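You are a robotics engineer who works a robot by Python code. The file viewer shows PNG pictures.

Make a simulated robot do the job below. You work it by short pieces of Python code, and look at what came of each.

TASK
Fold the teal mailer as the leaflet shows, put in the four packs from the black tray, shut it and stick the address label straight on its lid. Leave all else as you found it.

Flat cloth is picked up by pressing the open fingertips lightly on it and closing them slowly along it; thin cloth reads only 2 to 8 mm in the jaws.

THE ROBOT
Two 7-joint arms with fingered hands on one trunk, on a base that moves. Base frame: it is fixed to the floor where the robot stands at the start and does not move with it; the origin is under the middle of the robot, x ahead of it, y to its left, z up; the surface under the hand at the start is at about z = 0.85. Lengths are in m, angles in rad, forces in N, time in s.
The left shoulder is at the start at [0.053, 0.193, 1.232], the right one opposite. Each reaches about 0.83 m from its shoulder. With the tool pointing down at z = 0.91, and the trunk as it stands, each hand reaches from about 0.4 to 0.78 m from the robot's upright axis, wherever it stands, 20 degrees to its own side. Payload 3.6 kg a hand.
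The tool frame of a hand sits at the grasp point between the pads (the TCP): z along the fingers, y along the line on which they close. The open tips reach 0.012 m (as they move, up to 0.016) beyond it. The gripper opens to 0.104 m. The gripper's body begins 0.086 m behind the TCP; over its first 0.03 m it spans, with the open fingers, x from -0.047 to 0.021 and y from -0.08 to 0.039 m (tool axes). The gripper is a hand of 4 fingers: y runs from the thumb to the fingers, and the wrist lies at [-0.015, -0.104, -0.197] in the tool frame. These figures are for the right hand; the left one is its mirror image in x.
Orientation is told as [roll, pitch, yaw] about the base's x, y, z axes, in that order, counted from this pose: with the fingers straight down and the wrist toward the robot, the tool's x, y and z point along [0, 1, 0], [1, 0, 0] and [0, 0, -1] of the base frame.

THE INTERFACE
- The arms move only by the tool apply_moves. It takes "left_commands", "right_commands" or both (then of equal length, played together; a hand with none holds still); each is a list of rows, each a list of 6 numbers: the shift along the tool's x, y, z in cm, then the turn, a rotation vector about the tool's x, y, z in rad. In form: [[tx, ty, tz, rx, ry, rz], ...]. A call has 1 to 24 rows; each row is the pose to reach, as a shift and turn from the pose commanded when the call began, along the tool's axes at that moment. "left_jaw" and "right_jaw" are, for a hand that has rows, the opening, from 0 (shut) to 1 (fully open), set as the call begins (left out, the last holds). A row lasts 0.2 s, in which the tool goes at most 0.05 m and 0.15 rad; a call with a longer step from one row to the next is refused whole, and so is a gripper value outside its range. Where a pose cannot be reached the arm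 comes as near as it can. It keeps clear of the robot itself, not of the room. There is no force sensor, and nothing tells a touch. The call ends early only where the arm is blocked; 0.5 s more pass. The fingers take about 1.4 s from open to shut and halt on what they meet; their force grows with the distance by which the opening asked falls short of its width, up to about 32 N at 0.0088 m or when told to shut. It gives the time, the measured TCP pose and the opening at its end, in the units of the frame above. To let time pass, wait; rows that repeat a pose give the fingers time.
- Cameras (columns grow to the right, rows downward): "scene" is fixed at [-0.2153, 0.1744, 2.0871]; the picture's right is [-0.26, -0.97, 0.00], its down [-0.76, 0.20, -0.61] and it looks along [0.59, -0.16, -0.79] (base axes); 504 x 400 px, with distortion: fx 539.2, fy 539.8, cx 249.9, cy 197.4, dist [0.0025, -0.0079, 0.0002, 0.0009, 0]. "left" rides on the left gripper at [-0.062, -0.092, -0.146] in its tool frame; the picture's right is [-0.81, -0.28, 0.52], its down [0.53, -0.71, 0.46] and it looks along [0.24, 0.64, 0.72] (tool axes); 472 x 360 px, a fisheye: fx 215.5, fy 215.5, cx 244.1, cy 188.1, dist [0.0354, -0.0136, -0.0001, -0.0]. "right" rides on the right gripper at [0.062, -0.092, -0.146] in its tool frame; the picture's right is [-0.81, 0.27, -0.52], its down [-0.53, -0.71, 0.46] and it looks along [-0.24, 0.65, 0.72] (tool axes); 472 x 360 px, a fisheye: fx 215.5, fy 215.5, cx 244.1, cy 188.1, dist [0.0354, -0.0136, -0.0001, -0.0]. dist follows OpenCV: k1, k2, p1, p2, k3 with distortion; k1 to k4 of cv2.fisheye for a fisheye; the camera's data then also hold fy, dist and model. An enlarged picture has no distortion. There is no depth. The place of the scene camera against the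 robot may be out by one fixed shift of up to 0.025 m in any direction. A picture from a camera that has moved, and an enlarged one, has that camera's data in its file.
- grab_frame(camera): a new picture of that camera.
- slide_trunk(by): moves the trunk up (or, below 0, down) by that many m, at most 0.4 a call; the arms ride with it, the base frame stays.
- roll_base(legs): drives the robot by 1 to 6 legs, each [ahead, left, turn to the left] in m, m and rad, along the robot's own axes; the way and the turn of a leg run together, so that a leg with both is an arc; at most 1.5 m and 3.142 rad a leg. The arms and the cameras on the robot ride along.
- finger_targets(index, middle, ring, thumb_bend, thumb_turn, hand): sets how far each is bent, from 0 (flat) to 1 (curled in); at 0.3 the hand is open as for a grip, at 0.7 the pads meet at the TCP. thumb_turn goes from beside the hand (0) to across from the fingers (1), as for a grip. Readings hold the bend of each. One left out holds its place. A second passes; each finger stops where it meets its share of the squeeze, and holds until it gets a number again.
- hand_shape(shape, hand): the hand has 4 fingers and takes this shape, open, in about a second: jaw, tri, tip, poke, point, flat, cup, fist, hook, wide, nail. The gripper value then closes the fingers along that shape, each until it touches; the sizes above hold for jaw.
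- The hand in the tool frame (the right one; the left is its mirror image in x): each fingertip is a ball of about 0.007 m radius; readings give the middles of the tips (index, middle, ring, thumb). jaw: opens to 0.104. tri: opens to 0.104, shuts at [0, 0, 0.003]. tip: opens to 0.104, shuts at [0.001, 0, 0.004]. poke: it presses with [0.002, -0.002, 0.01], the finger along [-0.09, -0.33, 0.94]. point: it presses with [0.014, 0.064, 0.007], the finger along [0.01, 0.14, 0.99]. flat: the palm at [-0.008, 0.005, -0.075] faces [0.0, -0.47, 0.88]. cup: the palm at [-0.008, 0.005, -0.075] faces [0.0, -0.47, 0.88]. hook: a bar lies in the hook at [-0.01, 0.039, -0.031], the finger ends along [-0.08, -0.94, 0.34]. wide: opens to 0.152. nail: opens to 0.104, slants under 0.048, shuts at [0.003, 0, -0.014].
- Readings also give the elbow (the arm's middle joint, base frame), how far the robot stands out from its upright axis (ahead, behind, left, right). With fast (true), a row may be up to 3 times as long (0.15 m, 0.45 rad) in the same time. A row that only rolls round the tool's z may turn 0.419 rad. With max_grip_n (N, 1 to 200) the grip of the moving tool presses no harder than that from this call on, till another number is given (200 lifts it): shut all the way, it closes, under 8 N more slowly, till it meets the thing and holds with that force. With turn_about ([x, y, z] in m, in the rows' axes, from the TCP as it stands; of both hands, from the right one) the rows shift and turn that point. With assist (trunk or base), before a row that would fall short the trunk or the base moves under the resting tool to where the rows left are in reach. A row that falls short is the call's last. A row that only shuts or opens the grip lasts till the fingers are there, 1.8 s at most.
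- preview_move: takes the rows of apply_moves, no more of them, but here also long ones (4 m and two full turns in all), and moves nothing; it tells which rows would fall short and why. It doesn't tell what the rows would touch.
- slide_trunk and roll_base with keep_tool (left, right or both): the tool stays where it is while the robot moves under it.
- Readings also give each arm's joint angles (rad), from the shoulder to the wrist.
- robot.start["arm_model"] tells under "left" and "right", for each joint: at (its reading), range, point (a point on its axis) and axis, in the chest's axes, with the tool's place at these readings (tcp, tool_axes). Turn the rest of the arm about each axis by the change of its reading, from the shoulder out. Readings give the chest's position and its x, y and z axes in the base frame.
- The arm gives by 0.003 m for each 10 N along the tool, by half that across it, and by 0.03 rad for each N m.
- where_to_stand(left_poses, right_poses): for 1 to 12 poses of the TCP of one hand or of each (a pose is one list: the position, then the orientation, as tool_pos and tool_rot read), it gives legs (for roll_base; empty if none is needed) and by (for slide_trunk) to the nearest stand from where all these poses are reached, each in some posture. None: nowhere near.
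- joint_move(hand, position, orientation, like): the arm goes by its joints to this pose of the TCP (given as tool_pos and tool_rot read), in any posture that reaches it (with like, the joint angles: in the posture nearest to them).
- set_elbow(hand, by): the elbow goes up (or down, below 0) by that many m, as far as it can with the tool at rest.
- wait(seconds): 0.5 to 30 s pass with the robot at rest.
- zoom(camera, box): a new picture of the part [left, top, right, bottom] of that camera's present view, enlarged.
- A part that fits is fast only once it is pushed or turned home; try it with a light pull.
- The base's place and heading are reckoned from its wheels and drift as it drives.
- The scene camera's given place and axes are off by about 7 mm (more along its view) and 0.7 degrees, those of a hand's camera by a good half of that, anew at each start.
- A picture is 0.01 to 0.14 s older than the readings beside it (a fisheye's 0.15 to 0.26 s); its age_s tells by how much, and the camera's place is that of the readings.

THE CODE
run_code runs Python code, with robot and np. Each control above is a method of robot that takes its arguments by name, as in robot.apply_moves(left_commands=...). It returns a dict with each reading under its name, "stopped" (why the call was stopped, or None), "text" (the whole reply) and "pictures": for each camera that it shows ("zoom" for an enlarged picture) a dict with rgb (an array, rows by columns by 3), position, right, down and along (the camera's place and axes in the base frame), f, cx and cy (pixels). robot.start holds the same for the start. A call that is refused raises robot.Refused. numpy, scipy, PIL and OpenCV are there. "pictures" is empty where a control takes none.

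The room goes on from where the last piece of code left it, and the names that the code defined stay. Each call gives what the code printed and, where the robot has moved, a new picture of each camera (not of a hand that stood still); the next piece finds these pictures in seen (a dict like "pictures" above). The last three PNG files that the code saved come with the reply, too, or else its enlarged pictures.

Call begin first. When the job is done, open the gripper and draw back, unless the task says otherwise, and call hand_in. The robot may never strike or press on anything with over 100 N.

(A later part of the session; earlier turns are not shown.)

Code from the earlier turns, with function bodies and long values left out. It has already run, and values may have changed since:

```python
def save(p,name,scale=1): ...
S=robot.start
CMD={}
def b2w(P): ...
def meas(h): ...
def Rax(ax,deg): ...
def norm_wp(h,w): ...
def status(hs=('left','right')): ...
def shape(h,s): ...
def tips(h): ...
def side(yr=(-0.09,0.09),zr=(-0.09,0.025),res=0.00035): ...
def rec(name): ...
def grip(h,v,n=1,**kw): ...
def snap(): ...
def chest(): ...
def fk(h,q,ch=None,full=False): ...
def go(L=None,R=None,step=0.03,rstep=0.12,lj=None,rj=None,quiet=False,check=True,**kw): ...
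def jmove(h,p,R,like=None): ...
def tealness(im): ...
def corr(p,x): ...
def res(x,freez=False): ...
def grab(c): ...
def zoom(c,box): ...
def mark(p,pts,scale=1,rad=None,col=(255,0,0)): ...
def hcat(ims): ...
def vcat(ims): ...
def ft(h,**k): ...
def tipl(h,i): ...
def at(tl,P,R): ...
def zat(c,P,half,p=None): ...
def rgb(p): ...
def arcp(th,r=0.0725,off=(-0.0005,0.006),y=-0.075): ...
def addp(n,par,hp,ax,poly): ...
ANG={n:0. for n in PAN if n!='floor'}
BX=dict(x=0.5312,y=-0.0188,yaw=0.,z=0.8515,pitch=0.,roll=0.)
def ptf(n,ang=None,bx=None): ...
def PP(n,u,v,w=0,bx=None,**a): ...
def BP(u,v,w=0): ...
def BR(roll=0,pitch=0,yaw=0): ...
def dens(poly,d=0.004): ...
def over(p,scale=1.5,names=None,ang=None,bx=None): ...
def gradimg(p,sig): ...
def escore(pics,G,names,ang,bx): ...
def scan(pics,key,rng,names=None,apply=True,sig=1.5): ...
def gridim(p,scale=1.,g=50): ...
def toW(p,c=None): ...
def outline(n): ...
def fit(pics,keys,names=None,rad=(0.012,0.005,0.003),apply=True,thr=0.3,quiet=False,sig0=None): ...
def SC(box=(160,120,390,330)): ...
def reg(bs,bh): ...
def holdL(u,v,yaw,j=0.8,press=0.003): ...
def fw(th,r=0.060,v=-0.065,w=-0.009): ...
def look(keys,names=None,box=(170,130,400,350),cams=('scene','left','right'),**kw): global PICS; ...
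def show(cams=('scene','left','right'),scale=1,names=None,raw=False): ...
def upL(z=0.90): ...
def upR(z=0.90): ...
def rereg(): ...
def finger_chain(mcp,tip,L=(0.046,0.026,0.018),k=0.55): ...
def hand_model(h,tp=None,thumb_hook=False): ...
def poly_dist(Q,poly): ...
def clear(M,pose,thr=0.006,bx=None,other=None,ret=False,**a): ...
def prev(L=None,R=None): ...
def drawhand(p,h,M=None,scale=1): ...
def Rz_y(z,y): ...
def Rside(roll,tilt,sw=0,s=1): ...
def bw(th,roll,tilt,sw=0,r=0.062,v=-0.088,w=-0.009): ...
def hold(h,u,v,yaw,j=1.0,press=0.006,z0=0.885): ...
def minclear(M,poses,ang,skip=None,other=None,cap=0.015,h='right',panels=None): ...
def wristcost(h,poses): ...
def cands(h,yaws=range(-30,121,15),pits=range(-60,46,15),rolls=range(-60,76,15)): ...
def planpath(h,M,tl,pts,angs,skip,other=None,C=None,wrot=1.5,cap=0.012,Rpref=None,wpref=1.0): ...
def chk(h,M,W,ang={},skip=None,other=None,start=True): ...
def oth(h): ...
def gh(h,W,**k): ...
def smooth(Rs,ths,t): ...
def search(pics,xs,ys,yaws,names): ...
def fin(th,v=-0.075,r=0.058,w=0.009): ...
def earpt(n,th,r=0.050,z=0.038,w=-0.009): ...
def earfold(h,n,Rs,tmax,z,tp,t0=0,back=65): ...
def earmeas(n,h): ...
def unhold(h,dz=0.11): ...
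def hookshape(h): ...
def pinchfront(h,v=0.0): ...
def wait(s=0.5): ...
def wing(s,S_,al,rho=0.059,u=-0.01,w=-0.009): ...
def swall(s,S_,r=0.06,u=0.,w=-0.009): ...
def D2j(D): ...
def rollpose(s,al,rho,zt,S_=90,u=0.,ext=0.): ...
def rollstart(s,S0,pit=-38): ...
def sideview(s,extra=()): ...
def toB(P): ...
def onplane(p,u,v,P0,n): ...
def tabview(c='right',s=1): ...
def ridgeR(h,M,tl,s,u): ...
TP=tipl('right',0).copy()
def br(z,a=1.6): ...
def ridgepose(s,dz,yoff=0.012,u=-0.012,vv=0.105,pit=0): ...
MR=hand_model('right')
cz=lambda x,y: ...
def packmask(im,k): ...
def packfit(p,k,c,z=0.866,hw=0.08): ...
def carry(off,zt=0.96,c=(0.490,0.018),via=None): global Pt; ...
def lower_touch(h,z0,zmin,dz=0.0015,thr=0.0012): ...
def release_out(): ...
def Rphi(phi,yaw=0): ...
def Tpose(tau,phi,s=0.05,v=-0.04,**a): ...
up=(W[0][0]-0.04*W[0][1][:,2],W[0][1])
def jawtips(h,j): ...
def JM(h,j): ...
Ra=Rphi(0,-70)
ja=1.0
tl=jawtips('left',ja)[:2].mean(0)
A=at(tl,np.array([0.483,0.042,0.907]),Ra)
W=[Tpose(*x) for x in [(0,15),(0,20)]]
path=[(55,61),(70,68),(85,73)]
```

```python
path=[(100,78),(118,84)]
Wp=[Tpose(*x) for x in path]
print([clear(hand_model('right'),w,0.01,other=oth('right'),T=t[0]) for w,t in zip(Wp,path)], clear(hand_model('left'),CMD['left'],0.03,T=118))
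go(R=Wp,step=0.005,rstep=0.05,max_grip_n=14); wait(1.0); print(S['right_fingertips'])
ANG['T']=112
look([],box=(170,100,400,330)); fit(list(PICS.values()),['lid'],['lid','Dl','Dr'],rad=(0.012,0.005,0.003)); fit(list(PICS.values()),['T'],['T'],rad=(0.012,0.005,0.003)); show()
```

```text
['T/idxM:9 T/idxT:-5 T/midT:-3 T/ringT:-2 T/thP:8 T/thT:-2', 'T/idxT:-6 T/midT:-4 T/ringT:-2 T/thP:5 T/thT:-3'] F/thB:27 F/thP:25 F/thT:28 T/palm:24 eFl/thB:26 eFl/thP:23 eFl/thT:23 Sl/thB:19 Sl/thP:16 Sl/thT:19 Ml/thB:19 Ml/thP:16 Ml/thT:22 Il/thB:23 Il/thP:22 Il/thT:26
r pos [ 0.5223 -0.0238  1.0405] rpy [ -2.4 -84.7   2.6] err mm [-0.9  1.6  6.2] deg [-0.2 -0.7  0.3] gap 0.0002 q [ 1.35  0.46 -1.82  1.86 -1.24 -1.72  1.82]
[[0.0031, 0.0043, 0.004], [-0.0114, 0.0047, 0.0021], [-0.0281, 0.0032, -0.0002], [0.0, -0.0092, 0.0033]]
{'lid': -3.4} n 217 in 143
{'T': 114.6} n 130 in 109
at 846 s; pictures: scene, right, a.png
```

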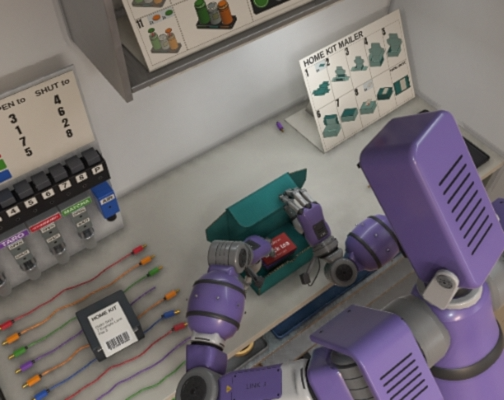

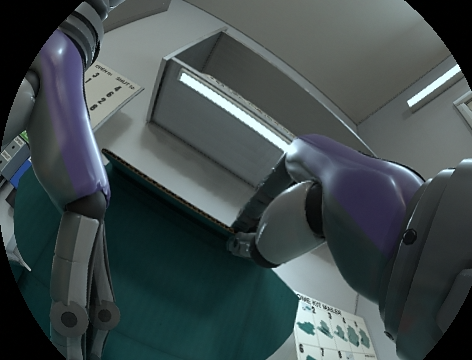

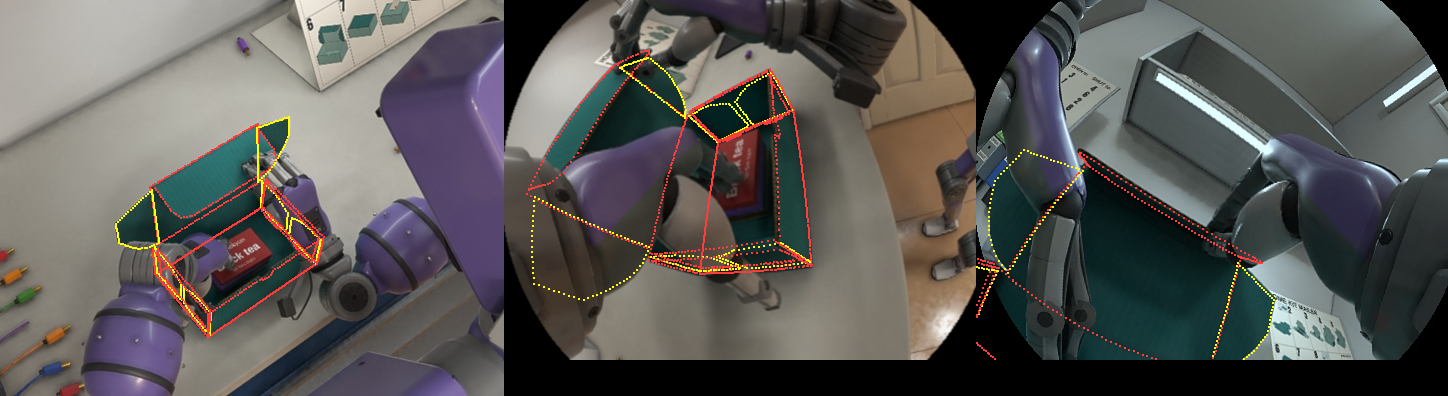

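```python
ANG['lid']=-2.5
go(R=[Tpose(*x) for x in [(100,78),(82,72)]],step=0.006,rstep=0.06)
grip('right',0.4,3); wait(0.5)
p,R=CMD['right']; go(R=[(p-0.05*R[:,2]+[0,0,0.005],R)],step=0.015); wait(1.0)
ANG['T']=76
look([],box=(170,100,400,330)); fit(list(PICS.values()),['lid'],['lid','Dl','Dr'],rad=(0.012,0.005,0.003)); fit(list(PICS.values()),['T'],['T'],rad=(0.012,0.005,0.003)); show()
```

```text
r pos [ 0.521  -0.0233  1.0673] rpy [ -0.1 -72.    0.3] err mm [-0.4  2.1  1.3] deg [-0.  -0.   0.4] gap 0.0002 q [ 1.4   0.52 -1.71  2.1  -0.96 -1.66  1.64]
r pos [ 0.4725 -0.0241  1.0881] rpy [ -0.2 -71.8   0.4] err mm [-1.2  1.2  1.6] deg [-0.1  0.2  0.3] gap 0.0403 q [ 1.3   0.53 -1.66  2.27 -1.05 -1.71  1.46]
{'lid': -3.2} n 204 in 130
{'T': 79.9} n 221 in 162
at 853 s; pictures: scene, right, a.png
```

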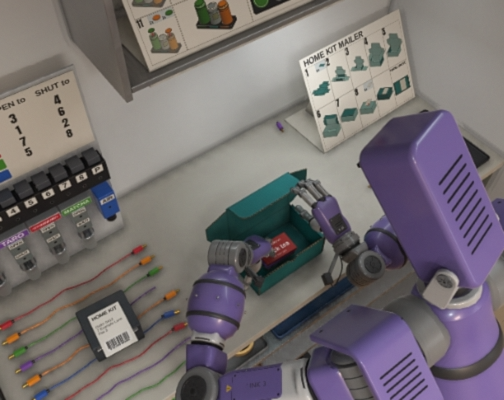

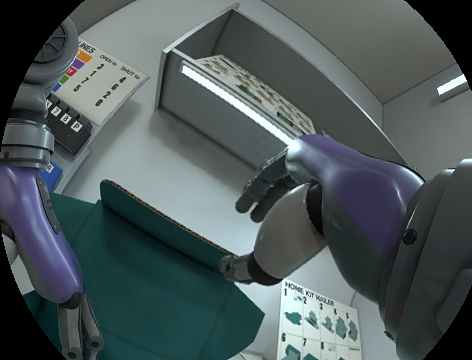

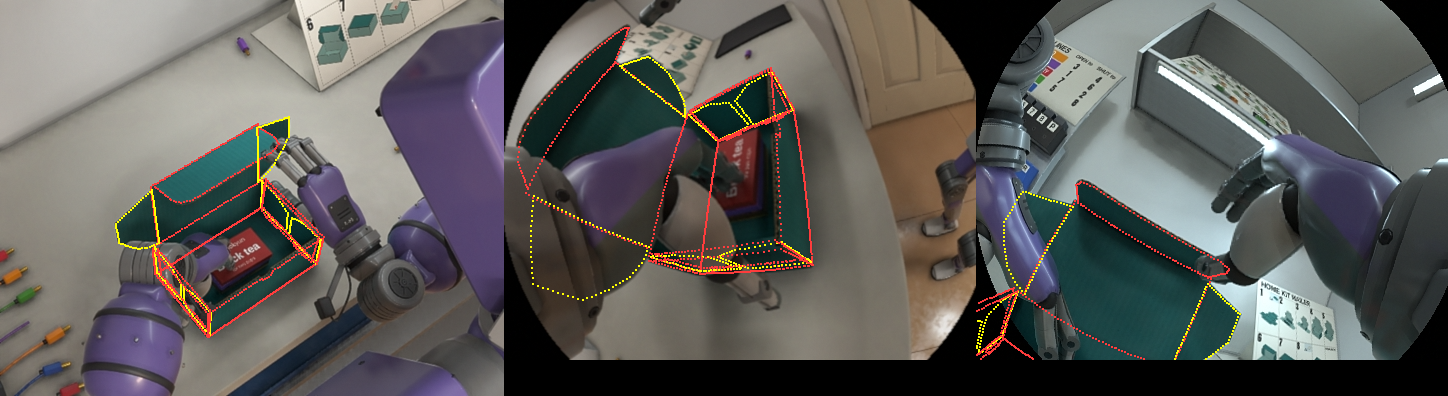

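```python
def Tpinch(tau,phi=0,s=0.052,v=-0.035,gapf=0.0):
    R=Rphi(phi); th=PP('T',0.2698+s,v,-0.0085,T=tau)
    Rl,tl_=ptf('lid'); n=-Rl[:,2]; O=PP('lid',0.25,v,-0.008-gapf)
    D=((O-th)@n)/(R[:,1]@n); j=(D-0.015)/0.104
    return at(jawtips('right',j)[3],th,R),j
for tau in (80,90,100,115,125,135,145,155,160):
    w,j=Tpinch(tau); print(tau,w[0],round(j,3),clear(JM('right',j),w,0.008,other=oth('right'),T=tau))
w0,j0=Tpinch(80,gapf=0.004)
Wp=[(np.array([0.46,-0.025,1.12]),Rphi(45)),(np.array([0.52,-0.02,1.125]),Rphi(10)),(w0[0]+[0,0,0.02],w0[1])]
print(chk('right',JM('right',0.5),Wp,other=oth('right'))); prev(None,Wp+[Tpinch(t)[0] for t in (80,115,155)])
```

```text
80 [ 0.5569 -0.0205  1.0784] 0.414 T/thT:-1
90 [ 0.5549 -0.0205  1.0697] 0.436 lid/midT:8 T/midT:8 T/thT:0
100 [ 0.5536 -0.0205  1.0607] 0.443 lid/idxT:1 lid/midT:1 lid/ringT:4 T/idxT:1 T/midT:1 T/ringT:4 T/thT:-1
115 [ 0.5531 -0.0205  1.047 ] 0.424 lid/idxT:0 lid/midT:0 lid/ringT:1 T/idxT:4 T/midT:4 T/ringT:2 T/thT:0
125 [ 0.5537 -0.0205  1.0381] 0.392 lid/idxM:8 lid/idxT:0 lid/midT:0 lid/ringT:1 T/idxT:8 T/ringT:7 T/thT:0
135 [ 0.5552 -0.0205  1.0298] 0.347 lid/idxM:8 lid/idxT:0 lid/midT:0 lid/ringT:1 T/thT:0
145 [ 0.5574 -0.0205  1.0223] 0.289 lid/idxT:0 lid/midT:0 lid/ringT:1 T/thT:0
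155 [ 0.5603 -0.0205  1.0158] 0.22 lid/idxT:0 lid/midT:0 lid/ringT:1 T/thT:0
160 [ 0.5619 -0.0205  1.013 ] 0.182 lid/idxT:0 lid/midT:0 lid/ringT:1 T/thT:0
[30, 30, 22]
reach ok
at 853 s; pictures: scene
```

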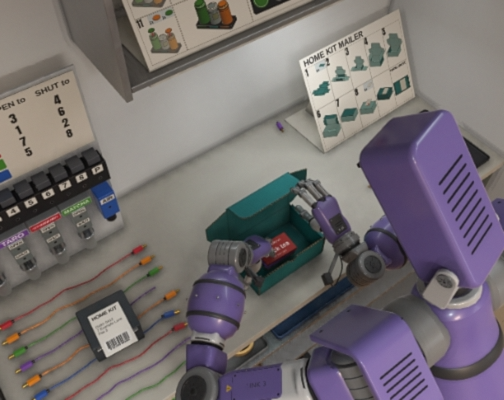

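```python
def Tth(tau,j,phi=0,s=0.053,v=-0.035): return at(jawtips('right',j)[3],PP('T',0.2698+s,v,-0.0085,T=tau),Rphi(phi))
w0=Tth(80,0.49)
go(R=[(np.array([0.46,-0.025,1.12]),Rphi(45)),(np.array([0.52,-0.02,1.125]),Rphi(10)),(w0[0]+[0,0,0.02],w0[1])],rj=0.49,max_grip_n=200); wait(0.5); print(S['right_fingertips'],jawtips('right',0.49))
go(R=[Tth(t,0.49) for t in (80,90,100,115)],step=0.006); wait(0.5); print(S['right_fingertips'])
ANG['T']=110
look([],box=(170,100,400,330)); fit(list(PICS.values()),['lid'],['lid','Dl','Dr'],rad=(0.012,0.005,0.003)); fit(list(PICS.values()),['T'],['T'],rad=(0.012,0.005,0.003)); show()
```

```text
r pos [ 0.5608 -0.02    1.1003] rpy [-0.1  0.1 -0.1] err mm [0.9 0.5 1.7] deg [-0.1  0.1  0. ] gap 0.0501 q [ 1.63  0.28 -0.92  1.73  0.66 -1.86  0.98]
[[0.0059, 0.0341, 0.0044], [-0.0112, 0.0335, 0.0041], [-0.0285, 0.033, -0.0002], [-0.0006, -0.0342, 0.0032]] [[ 0.006   0.0325  0.0035]
 [-0.011   0.0325  0.004 ]
 [-0.0275  0.0335  0.    ]
 [ 0.     -0.0335  0.0025]]
r pos [ 0.5556 -0.0203  1.0486] rpy [ 0.   0.1 -0.1] err mm [0.  0.2 2. ] deg [0.  0.1 0. ] gap 0.0511 q [ 1.52  0.3  -0.96  1.78  0.58 -1.79  1.01]
[[0.0059, 0.0341, 0.0044], [-0.0112, 0.0335, 0.0041], [-0.0285, 0.033, -0.0002], [-0.0002, -0.0325, 0.0031]]
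{'lid': -0.7} n 241 in 167
{'T': 114.0} n 170 in 136
at 859 s; pictures: scene, right, a.png
```

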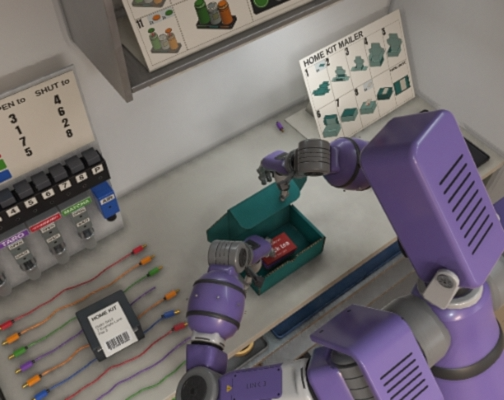

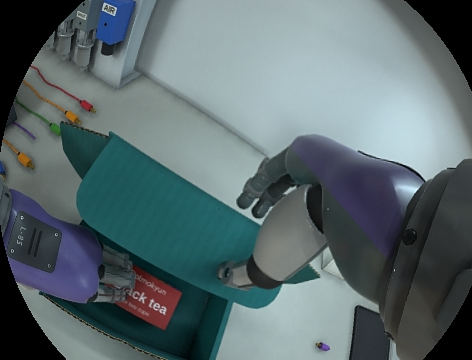

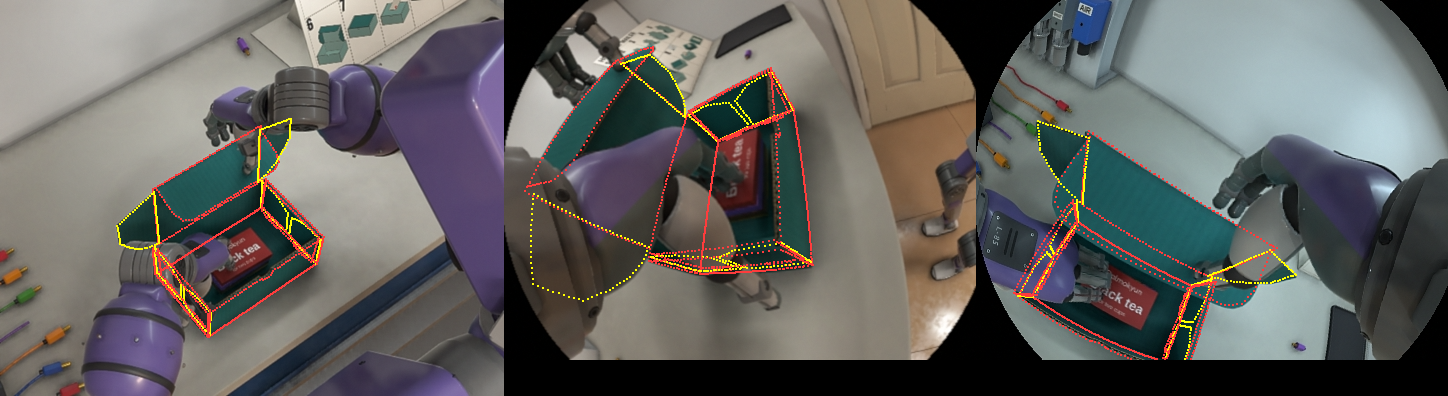

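```python
ANG['lid']=-2.0
for t in (124,134,143,152):
    w,j=Tpinch(t); go(R=[w],rj=j-0.01,step=0.004,quiet=True); print(t,round(j,3),np.round((meas('right')[0]-w[0])*1000,1),S['right_fingertips'])
wait(0.5); ANG['T']=148
look([],box=(170,100,400,330)); fit(list(PICS.values()),['lid'],['lid','Dl','Dr'],rad=(0.012,0.005,0.003)); show(raw=False)
l=zat('left',PP('lid',0.24,-0.06,0.01),70); r=zat('right',PP('lid',0.24,0.06,0.01),70); save(hcat([over(l,1,['T','lid']),over(r,1,['T','lid'])]),'b.png')
```

```text
124 0.395 [-1.1 -0.2  3.1] [[0.0058, 0.0235, 0.0037], [-0.0114, 0.0253, 0.0033], [-0.0285, 0.0279, 0.0], [0.0001, -0.0203, 0.0022]]
134 0.351 [0.2 1.  3.7] [[0.0067, 0.0222, 0.003], [-0.0109, 0.0244, 0.0042], [-0.0287, 0.0222, 0.0001], [0.0002, -0.0217, 0.0026]]
143 0.3 [-0.4  1.   4.2] [[0.0067, 0.0222, 0.003], [-0.0109, 0.0244, 0.0042], [-0.0287, 0.0222, 0.0001], [0.0002, -0.0217, 0.0026]]
152 0.241 [-0.7  1.7  7.5] [[0.0067, 0.0222, 0.003], [-0.0109, 0.0244, 0.0042], [-0.0287, 0.0222, 0.0001], [0.0002, -0.0217, 0.0026]]
{'lid': -2.4} n 245 in 161
at 864 s; pictures: scene, right, a.png, b.png
```

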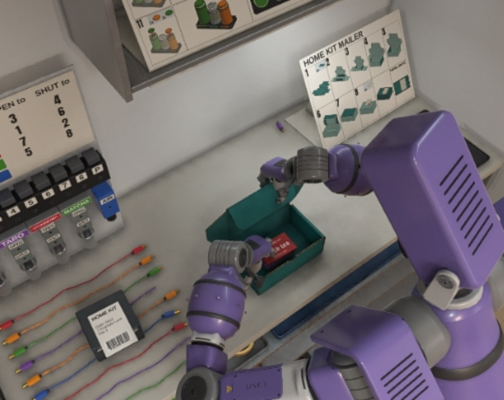

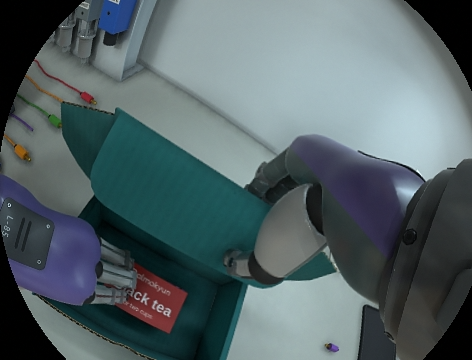

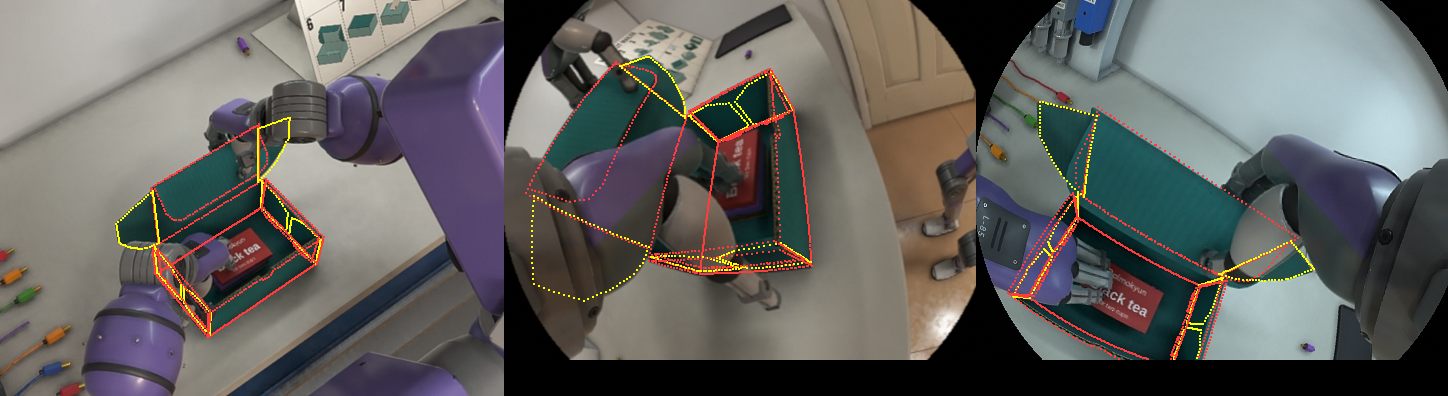

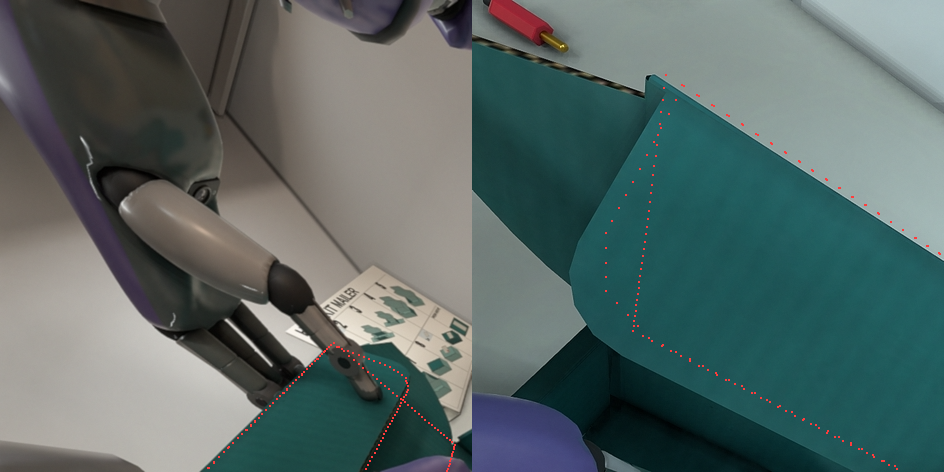

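```python
r_=robot.wait(seconds=0.5); print(r_['text'][:2500])
save(hcat([over(r,1,['T'],ang={**ANG,'T':t,'lid':-1}) for t in (132,137,142)]),'b.png')
```

```text
time_s: 864.1
left_tool_pos: [0.4546, -0.0215, 0.9034]
left_tool_rot: [0.005, -0.012, -0.841]
left_finger_gap: 0.0982
left_shape: jaw
left_bend: [0.3, 0.3, 0.3, 0.34, 0.97]
left_fingertips: [[-0.0058, 0.0579, 0.003], [0.0105, 0.0589, 0.0038], [0.0271, 0.0602, 0.0014], [0.0001, -0.0584, 0.0022]]
left_joint angles: [1.093, 0.803, -0.859, 1.895, 1.288, -1.134, -0.417]
left_elbow: [0.1268, 0.1703, 1.0641]
right_tool_pos: [0.5857, -0.0941, 1.0243]
right_tool_rot: [0.002, 0.001, 0.38]
right_finger_gap: 0.0367
right_shape: jaw
right_bend: [0.59, 0.57, 0.59, 0.55, 1.0]
right_fingertips: [[0.0067, 0.0222, 0.003], [-0.0109, 0.0244, 0.0042], [-0.0287, 0.0222, 0.0001], [0.0002, -0.0217, 0.0026]]
right_joint angles: [1.491, 0.325, -1.0, 1.773, 0.565, -1.737, 1.025]
right_elbow: [0.4765, -0.4095, 1.1049]
trunk travel left (down, up): [-0.457, 0.079]
robot x, y, heading: [0.0717, -0.2839, 0.375]
stands out: [0.611, 0.26, 0.48, 0.338]
chest position: [0.1017, -0.2699, 1.2364]
chest axes: [[0.862, 0.3367, -0.3788], [-0.3638, 0.9315, 0.0], [0.3528, 0.1378, 0.9255]]
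at 864 s; pictures: scene, b.png
```

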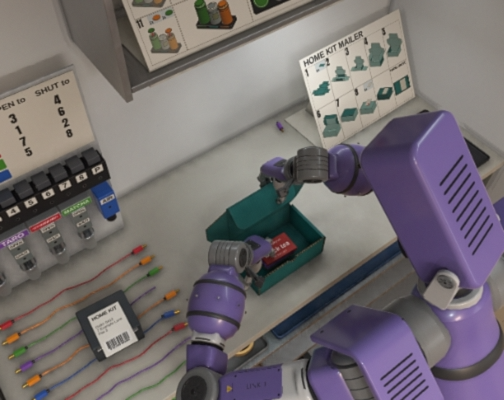

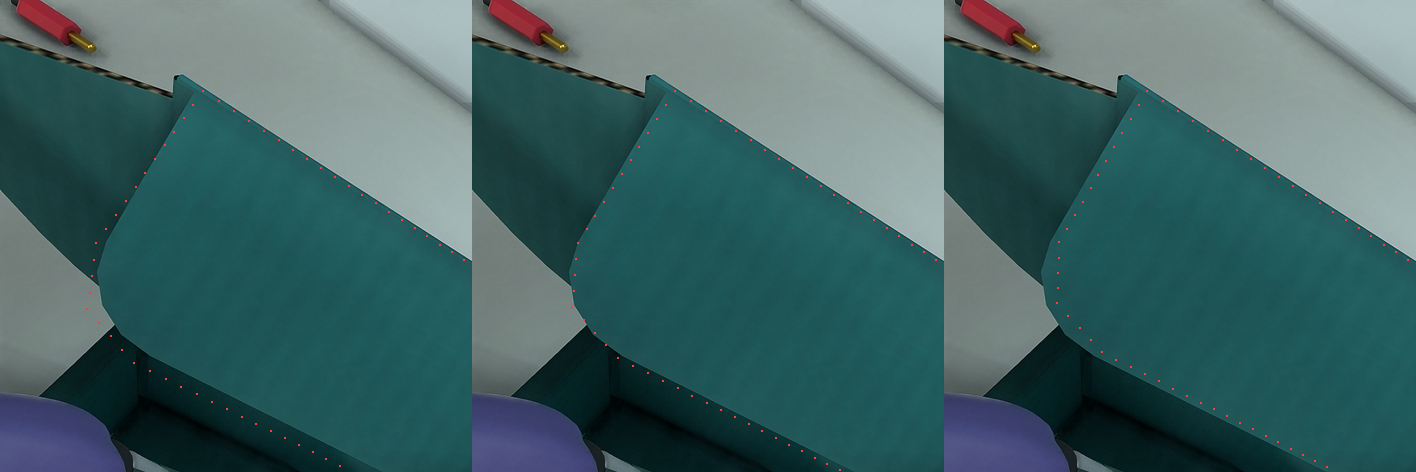

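```python
go(R=[(CMD['right'][0]+[0,0,0.006],None)],step=0.004); print(S['right_fingertips'],S['right_finger_gap'])
grip('right',0.33,2); print(S['right_fingertips'],S['right_finger_gap']); status(['right'])
grip('right',0.0,1,max_grip_n=14); wait(0.5); print(S['right_fingertips'],S['right_finger_gap']); status(['right'])
r=zat('right',PP('lid',0.24,0.06,0.01),70); l=zat('left',PP('lid',0.25,-0.06,0.02),50)
save(hcat([over(r,1,['T'],ang={**ANG,'T':t,'lid':-1}) for t in (138,150)]+[rgb(l)]),'b.png')
```

```text
r pos [ 0.5574 -0.021   1.0252] rpy [ 0.   0.2 -0. ] err mm [ 0.  -0.5  2.1] deg [0.  0.2 0.1] gap 0.0362 q [ 1.49  0.32 -1.    1.77  0.57 -1.74  1.02]
[[0.0067, 0.0222, 0.003], [-0.0109, 0.0244, 0.0042], [-0.0287, 0.0222, 0.0001], [0.0002, -0.0217, 0.0026]] 0.0362
[[0.0067, 0.0222, 0.003], [-0.0109, 0.0244, 0.0042], [-0.0287, 0.0222, 0.0001], [0.0002, -0.0217, 0.0026]] 0.0362
r pos [ 0.5573 -0.021   1.0253] rpy [-0.  -0.1 -0. ] err mm [-0.1 -0.5  2.2] deg [-0.  -0.1  0.1] gap 0.0362 q [ 1.49  0.32 -1.    1.78  0.57 -1.74  1.02]
[[0.0067, 0.0222, 0.003], [-0.0109, 0.0244, 0.0042], [-0.0287, 0.0222, 0.0001], [0.0002, -0.0217, 0.0026]] 0.0362
r pos [ 0.5572 -0.021   1.0252] rpy [ 0.   0.1 -0. ] err mm [-0.1 -0.6  2.1] deg [0.  0.1 0.1] gap 0.0362 q [ 1.49  0.32 -1.    1.78  0.57 -1.74  1.02]
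at 866 s; pictures: scene, b.png
```

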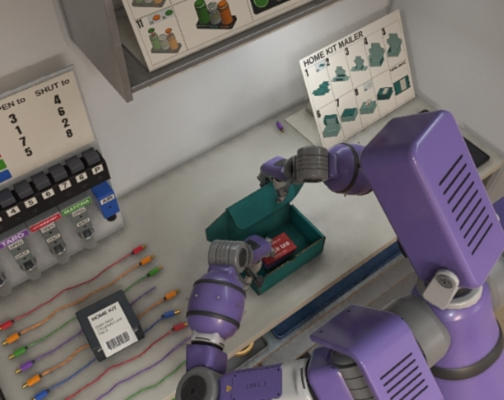

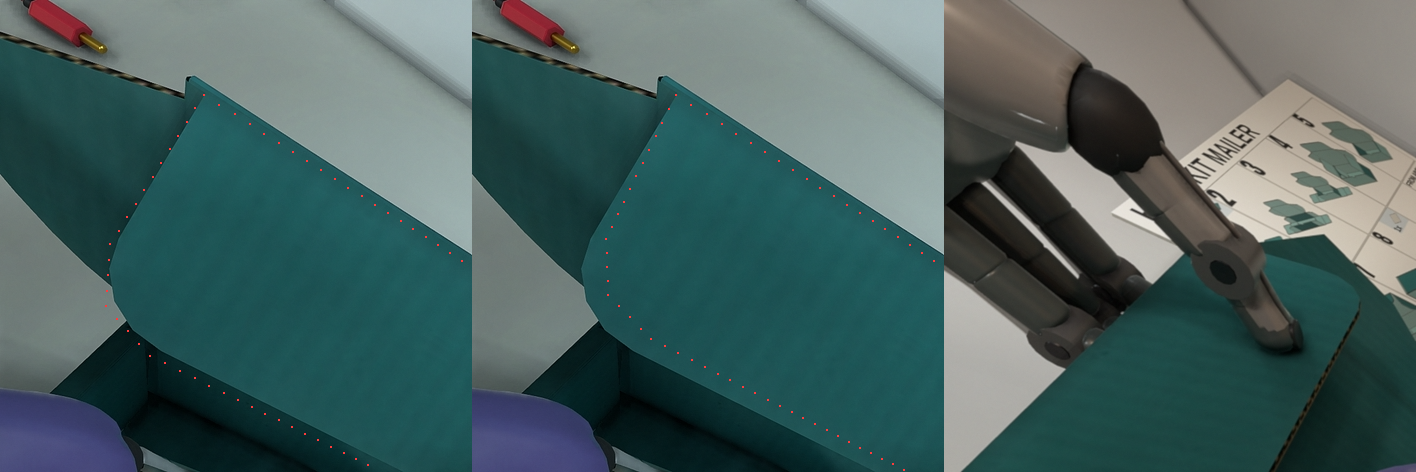

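```python
wait(30); wait(30)
ANG['lid']=-2.0
go(R=[Tth(122,0.46)],rj=0.46,step=0.003,max_grip_n=200,quiet=True)
go(R=[Tth(t,0.46) for t in (110,95,85)]+[(Tth(85,0.46)[0]+[0,0,0.03],None)],step=0.005); wait(1.0)
ANG['T']=98
look([],box=(170,100,400,330)); fit(list(PICS.values()),['lid'],['lid','Dl','Dr'],rad=(0.012,0.005,0.003)); fit(list(PICS.values()),['T'],['T'],rad=(0.012,0.005,0.003)); show()
```

```text
r pos [ 0.554  -0.0202  1.1045] rpy [-0.1  0.1 -0.1] err mm [0.7 0.3 1. ] deg [-0.1  0.1  0. ] gap 0.0481 q [ 1.65  0.29 -0.93  1.76  0.68 -1.87  1.01]
{'lid': -3.4} n 256 in 166
{'T': 97.8} n 119 in 65
at 933 s; pictures: scene, right, a.png
```

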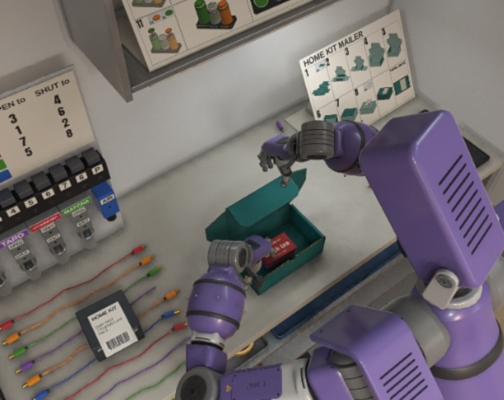

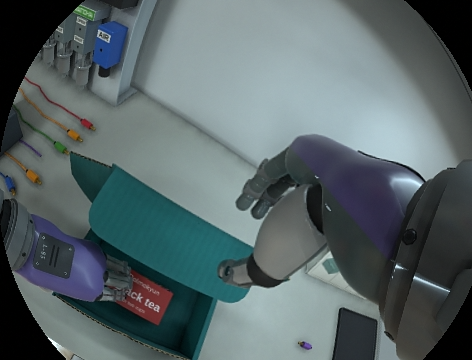

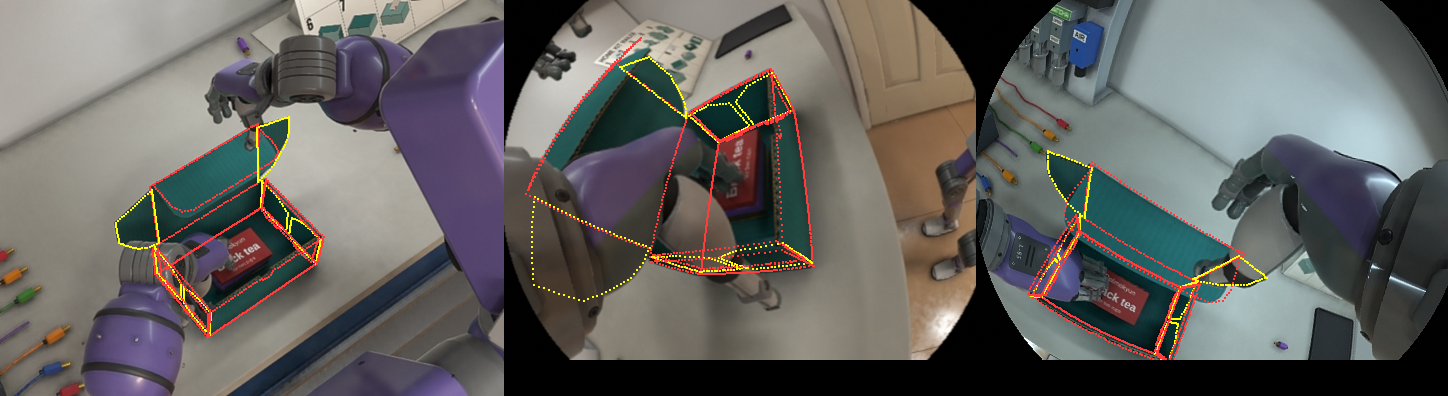

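```python
scan(list(PICS.values()),'T',np.arange(90,135,1.0))
fit(list(PICS.values()),['T'],['T'],rad=(0.004,0.003)); show()
```

```text
T 112.0 score 444 med 353
{'T': 113.0} n 177 in 129
at 933 s; pictures: a.png
```

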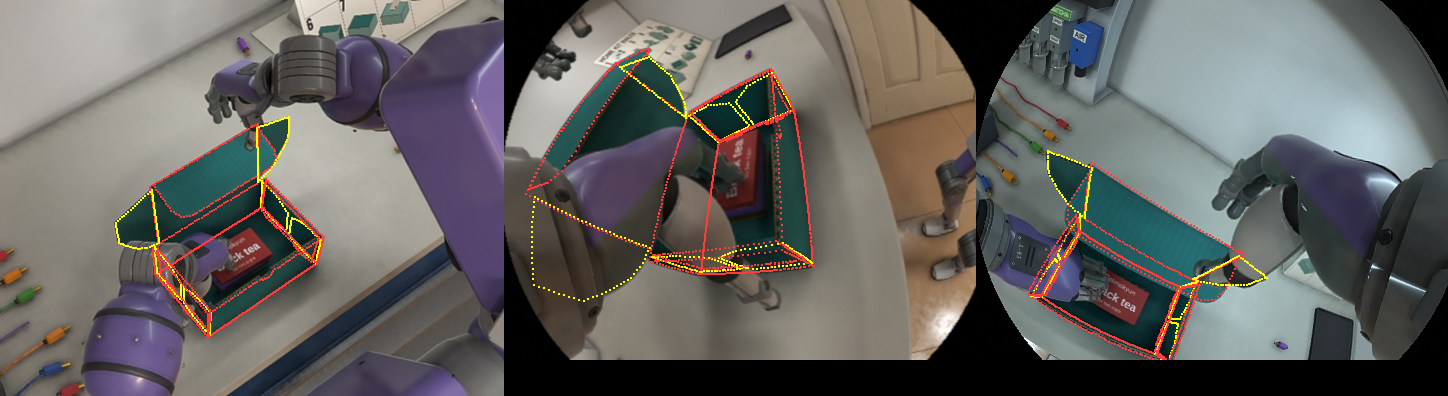

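```python
ANG['lid']=-3.0
w=Tpose(113,83,s=0.05); pre=(w[0]-0.045*w[1][:,2],w[1])
Wp=[(np.array([0.50,-0.025,1.12]),Rphi(20)),(np.array([0.46,-0.025,1.10]),Rphi(55)),(np.array([0.46,-0.025,1.06]),Rphi(78)),pre,w]
print(chk('right',JM('right',0.42),Wp,other=oth('right')), clear(JM('right',0.42),w,0.01))
go(R=Wp[:-1],rj=0.42,step=0.025,rstep=0.1)
go(R=[w],step=0.012)
grip('right',0.0,1,max_grip_n=22); wait(0.5); print(S['right_fingertips'])
go(R=[Tpose(*x) for x in [(100,76),(85,66),(70,55),(55,42),(42,30)]],step=0.005,rstep=0.05); wait(0.5)
ANG['T']=45
look([],box=(170,100,400,330)); fit(list(PICS.values()),['lid'],['lid','Dl','Dr'],rad=(0.012,0.005,0.003)); scan(list(PICS.values()),'T',np.arange(30,90,1.0)); show()
```

```text
[30, 30, 30, 30, 17] 
r pos [ 0.4797 -0.0246  1.0439] rpy [  0.9 -83.   -0.6] err mm [ 1.2  0.7 -0.5] deg [ 0.1 -0.   0.4] gap 0.0441 q [ 1.18  0.51 -1.7   2.01 -1.36 -1.66  1.67]
r pos [ 0.5238 -0.0254  1.0394] rpy [ -0.2 -83.1   0.3] err mm [ 0.6 -0.   0.5] deg [-0.  -0.1  0.2] gap 0.0441 q [ 1.22  0.49 -1.66  1.88 -1.3  -1.59  1.77]
[[0.0051, 0.006, 0.003], [-0.0095, 0.0061, 0.0028], [-0.0288, 0.0051, -0.0005], [0.0002, -0.0089, 0.002]]
r pos [ 0.5432 -0.0241  1.097 ] rpy [ -0.1 -29.9  -0. ] err mm [-0.   1.4  0.4] deg [-0.1  0.1  0. ] gap 0.0007 q [ 1.48  0.43 -1.11  2.16  0.12 -1.73  1.17]
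{'lid': -5.0} n 220 in 144
T 51.0 score 327 med 231
at 946 s; pictures: scene, right, a.png
```

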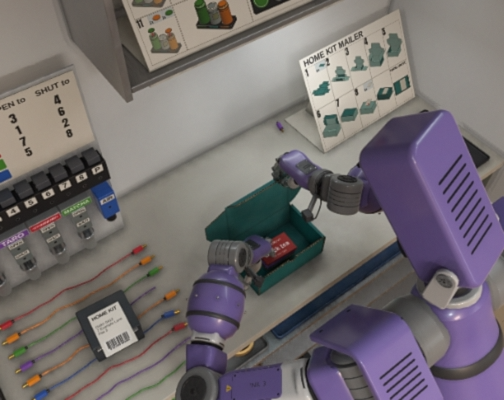

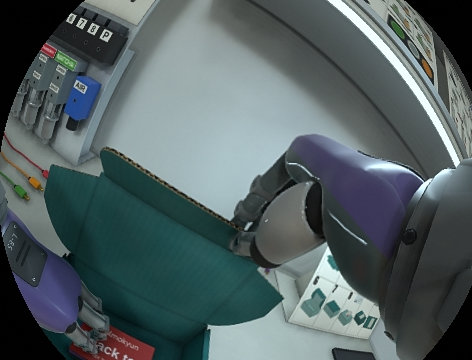

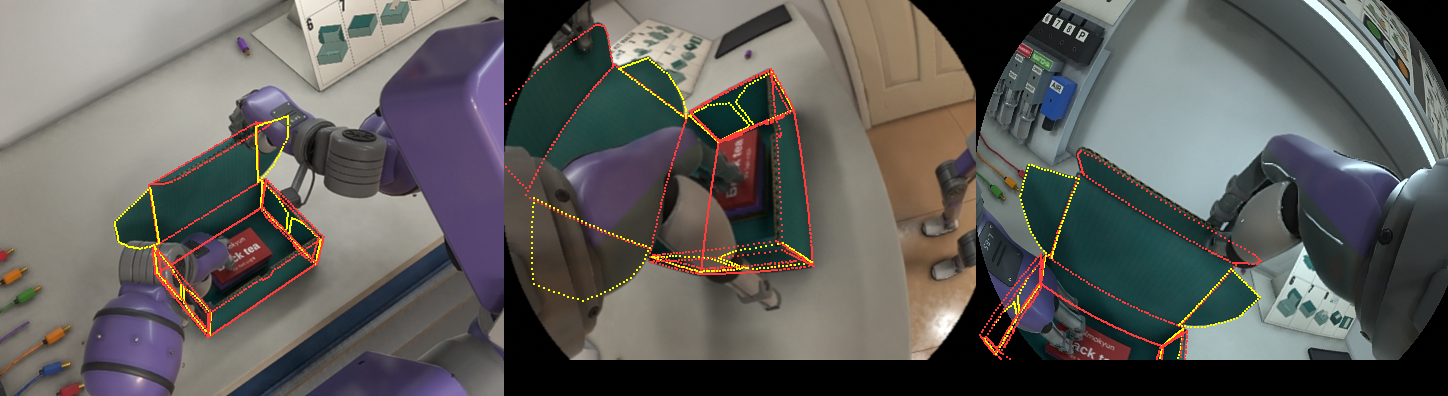

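```python
ANG['lid']=-3.0
go(R=[Tpose(*x) for x in [(55,45),(70,64)]],step=0.005,rstep=0.06,quiet=True)
grip('right',0.45,3); wait(0.5)
p,R=CMD['right']; go(R=[(p-0.05*R[:,2],R)],step=0.015); wait(1.0)
def meas_lid(rng,key='T',box=(170,100,400,330)):
    look([],box=box); fit(list(PICS.values()),['lid'],['lid','Dl','Dr'],rad=(0.012,0.005,0.003)); scan(list(PICS.values()),key,rng); fit(list(PICS.values()),[key],[key],rad=(0.004,0.003)); show()
meas_lid(np.arange(55,115,1.0))
```

```text
r pos [ 0.4812 -0.0238  1.099 ] rpy [  0.4 -64.   -0.3] err mm [-0.2  1.5  0.5] deg [0.2 0.  0.2] gap 0.0471 q [ 1.28  0.52 -1.5   2.35 -0.84 -1.7   1.34]
{'lid': -5.3} n 222 in 140
T 74.0 score 411 med 250
{'T': 74.7} n 223 in 169
at 953 s; pictures: scene, right, a.png
```

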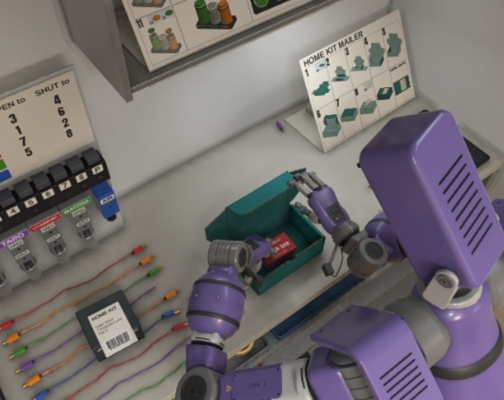

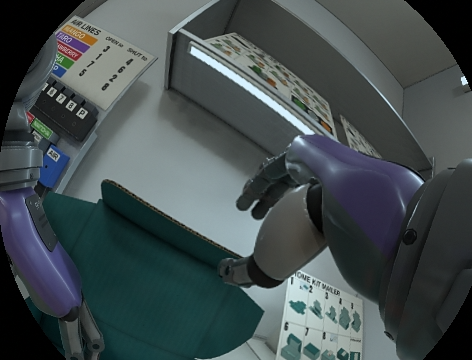

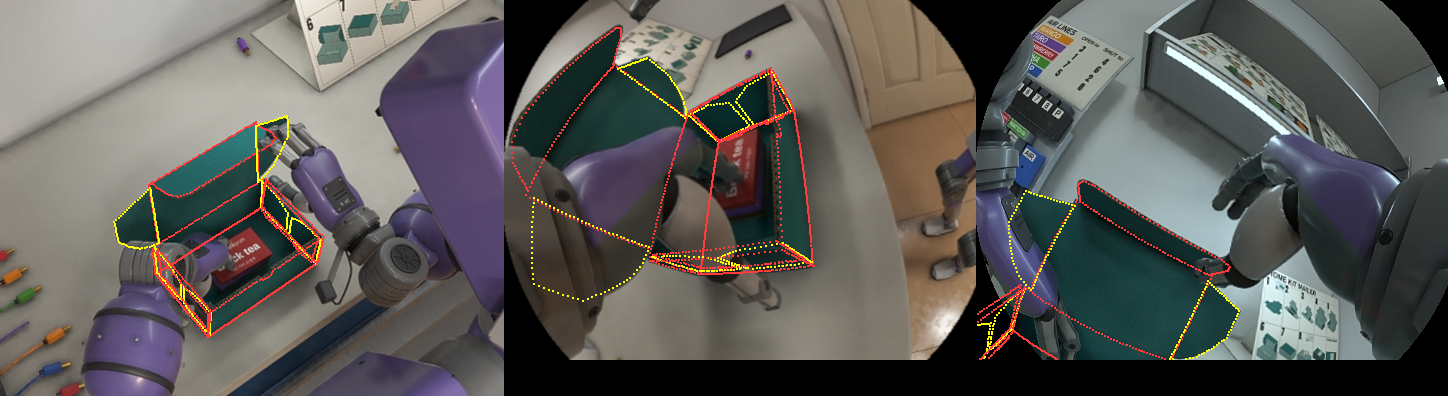

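```python
def Rlat(psi,t,s=1,roll=0):
    p=np.radians(psi);tt=np.radians(t)
    R=Rax('z',BX['yaw'])@Rz_y([np.sin(p)*np.cos(tt),s*np.cos(p)*np.cos(tt),-np.sin(tt)],[np.cos(p),-s*np.sin(p),0])
    return R@Rax('z',roll*s)
Wp=[(np.array([0.44,-0.10,1.10]),Rphi(45,10)),(np.array([0.46,-0.22,1.06]),Rlat(20,35)),(np.array([0.50,-0.24,1.02]),Rlat(10,20))]
print(chk('right',JM('right',0.45),Wp,other=oth('right'))); prev(None,Wp)
go(R=Wp); shape('right','point'); wait(0.7); print(S['right_fingertips']); MR=hand_model('right'); TP=np.array(S['right_fingertips'][0])
def Dpt(side,D,s=0.052,fu=0.207,off=0.008,**a):
    n='D'+side; sg=1 if side=='l' else -1
    return PP(n,fu,sg*(0.0955+s),-off,**{n:D},**a)
for psi,t in [(10,20),(0,20)]:
    R=Rlat(psi,t); Ws=[at(TP,Dpt('r',D),R) for D in (0,30,60,90,110,135)]
    for D,w in zip((0,30,60,90,110,135),Ws): print(D,w[0],clear(MR,w,0.012,other=oth('right'),Dr=D))
    prev(None,[(Ws[0][0]+[0.02,-0.05,0],R)]+Ws)
```

```text
[30, 30, 30]
[('right hand would fall short', 'row 1, 2, 3 (row 1: joint 4 at its end (1 is at the shoulder); short by 0.053 m and 0.227 rad; another posture of the arm reaches the last pose; with assist the robot looks for a place from which the rows are in reach)')]
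PREVIEW 0 17 [('right hand would fall short', 'row 2, 3, 4, 5, 6, 7, 8, 9, 10, 11, 12, 13, 14, 15, 16, 17 (row 2: joint 4 at its end (1 is at the shoulder); short by 0.01 m and 0.035 rad; another posture of the arm reaches the last pose; with assist the robot looks for a place from which the rows are in reach)')]
Traceback (most recent call last):
  File "code172", line 7, in <module>
    go(R=Wp); shape('right','point'); wait(0.7); print(S['right_fingertips']); MR=hand_model('right'); TP=np.array(S['right_fingertips'][0])
    ~~^^^^^^
  File "code14", line 11, in go
    if bad: print('PREVIEW',i,n,bad); raise Stop('preview')
                                      ^^^^^^^^^^^^^^^^^^^^^
Stop: preview
at 953 s; pictures: scene
```

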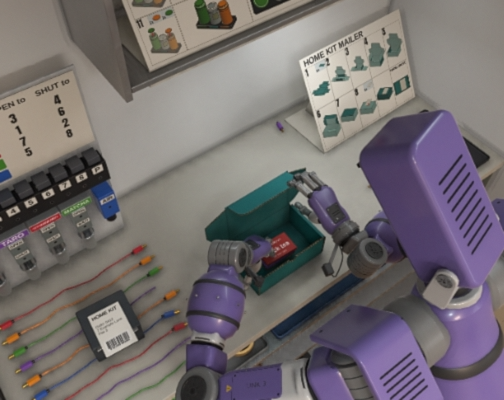

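```python
Wp=[(np.array([0.49,-0.05,1.13]),Rphi(35,0)),(np.array([0.51,-0.17,1.11]),Rlat(25,55)),(np.array([0.52,-0.24,1.03]),Rlat(10,25))]
print(chk('right',JM('right',0.45),Wp,other=oth('right'))); prev(None,Wp)
go(R=Wp); shape('right','point'); wait(0.7); print(S['right_fingertips']); MR=hand_model('right'); TP=np.array(S['right_fingertips'][0])
def Dpt(side,D,s=0.052,fu=0.207,off=0.008,**a):
    n='D'+side; sg=1 if side=='l' else -1
    return PP(n,fu,sg*(0.0955+s),-off,**{n:D},**a)
for psi,t in [(10,20),(0,20)]:
    R=Rlat(psi,t); Ws=[at(TP,Dpt('r',D),R) for D in (0,30,60,90,110,135)]
    for D,w in zip((0,30,60,90,110,135),Ws): print(D,w[0],clear(MR,w,0.012,other=oth('right'),Dr=D))
    prev(None,[(Ws[0][0]+[0.02,-0.05,0],R)]+Ws)
```

```text
[30, 30, 30]
reach ok
r pos [ 0.5203 -0.2398  1.0301] rpy [ 65.3  -0.4 -10.2] err mm [0.3 0.2 0.1] deg [ 0.2 -0.4 -0.1] gap 0.0476 q [ 0.5   0.7   0.17  1.85  1.48 -0.99  0.59]
[[0.0138, 0.0633, -0.0003], [-0.0104, -0.007, -0.0573], [-0.0253, -0.0095, -0.0639], [0.0177, 0.03, -0.0276]]
0 [ 0.5152 -0.1263  0.9762] Dr/idxM:-4 Dr/idxT:-3
30 [ 0.4884 -0.1233  0.9801] Dr/idxM:4 Dr/idxT:0
60 [ 0.4667 -0.1071  0.9832] Dr/idxM:11 Dr/idxT:0
90 [ 0.4559 -0.0822  0.9848] Dr/idxT:0
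110 [ 0.4564 -0.0639  0.9847] Dr/idxT:0
135 [ 0.4655 -0.0431  0.9834] Dr/idxT:0
reach ok
0 [ 0.515  -0.1373  0.9762] Dr/idxM:-1 Dr/idxT:-1
30 [ 0.4882 -0.1343  0.9801] Dr/idxM:7 Dr/idxT:0
60 [ 0.4665 -0.1182  0.9832] Dr/idxT:0
90 [ 0.4557 -0.0932  0.9848] Dr/idxT:0
110 [ 0.4562 -0.0749  0.9847] Dr/idxT:0
135 [ 0.4653 -0.0541  0.9834] Dr/idxT:0
reach ok
at 960 s; pictures: scene, right
```

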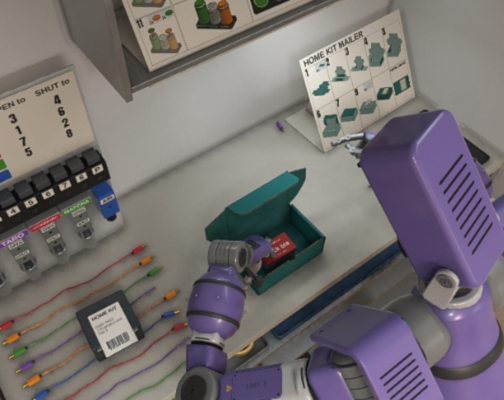

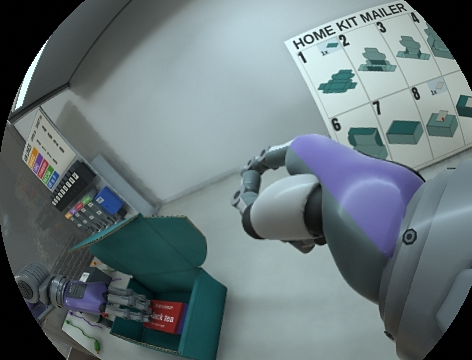

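```python
R=Rlat(-3,20); w0=at(TP,Dpt('r',0),R)
Wp=[(w0[0]+[0.02,-0.06,0.005],R),(w0[0]+[0.014,0,0],R)]
print(chk('right',MR,Wp,other=oth('right')))
go(R=Wp,step=0.02); 
go(R=[at(TP,Dpt('r',D,lid=l_),R) for D,l_ in ((0,-5),(15,-3),(30,-1),(50,0),(70,0))],step=0.005); wait(0.5); print(S['right_fingertips'])
ANG['Dr']=65; ANG['lid']=0
look([],box=(170,100,400,330)); fit(list(PICS.values()),['lid'],['lid','Dl','T'],rad=(0.02,0.008,0.004)); scan(list(PICS.values()),'Dr',np.arange(20,100,1.0)); show()
```

```text
[30, 9]
r pos [ 0.5306 -0.1402  0.9759] rpy [70.1  0.1  2.8] err mm [ 1.3  0.5 -0.3] deg [ 0.1  0.1 -0.1] gap 0.0 q [ 0.63  0.51 -0.06  1.66  1.55 -1.02  0.34]
r pos [ 0.456  -0.1153  0.9805] rpy [70.1  0.1  2.4] err mm [ 0.8 -1.5  0.2] deg [ 0.1  0.1 -0.4] gap 0.0 q [ 0.38  0.53 -0.    1.99  1.48 -0.94  0.48]
[[0.0139, 0.0634, 0.0009], [-0.0104, -0.007, -0.0573], [-0.0253, -0.0095, -0.0639], [0.0177, 0.03, -0.0276]]
{'lid': 15.2} n 189 in 93
Dr 54.0 score 120 med 106
at 967 s; pictures: scene, right, a.png
```

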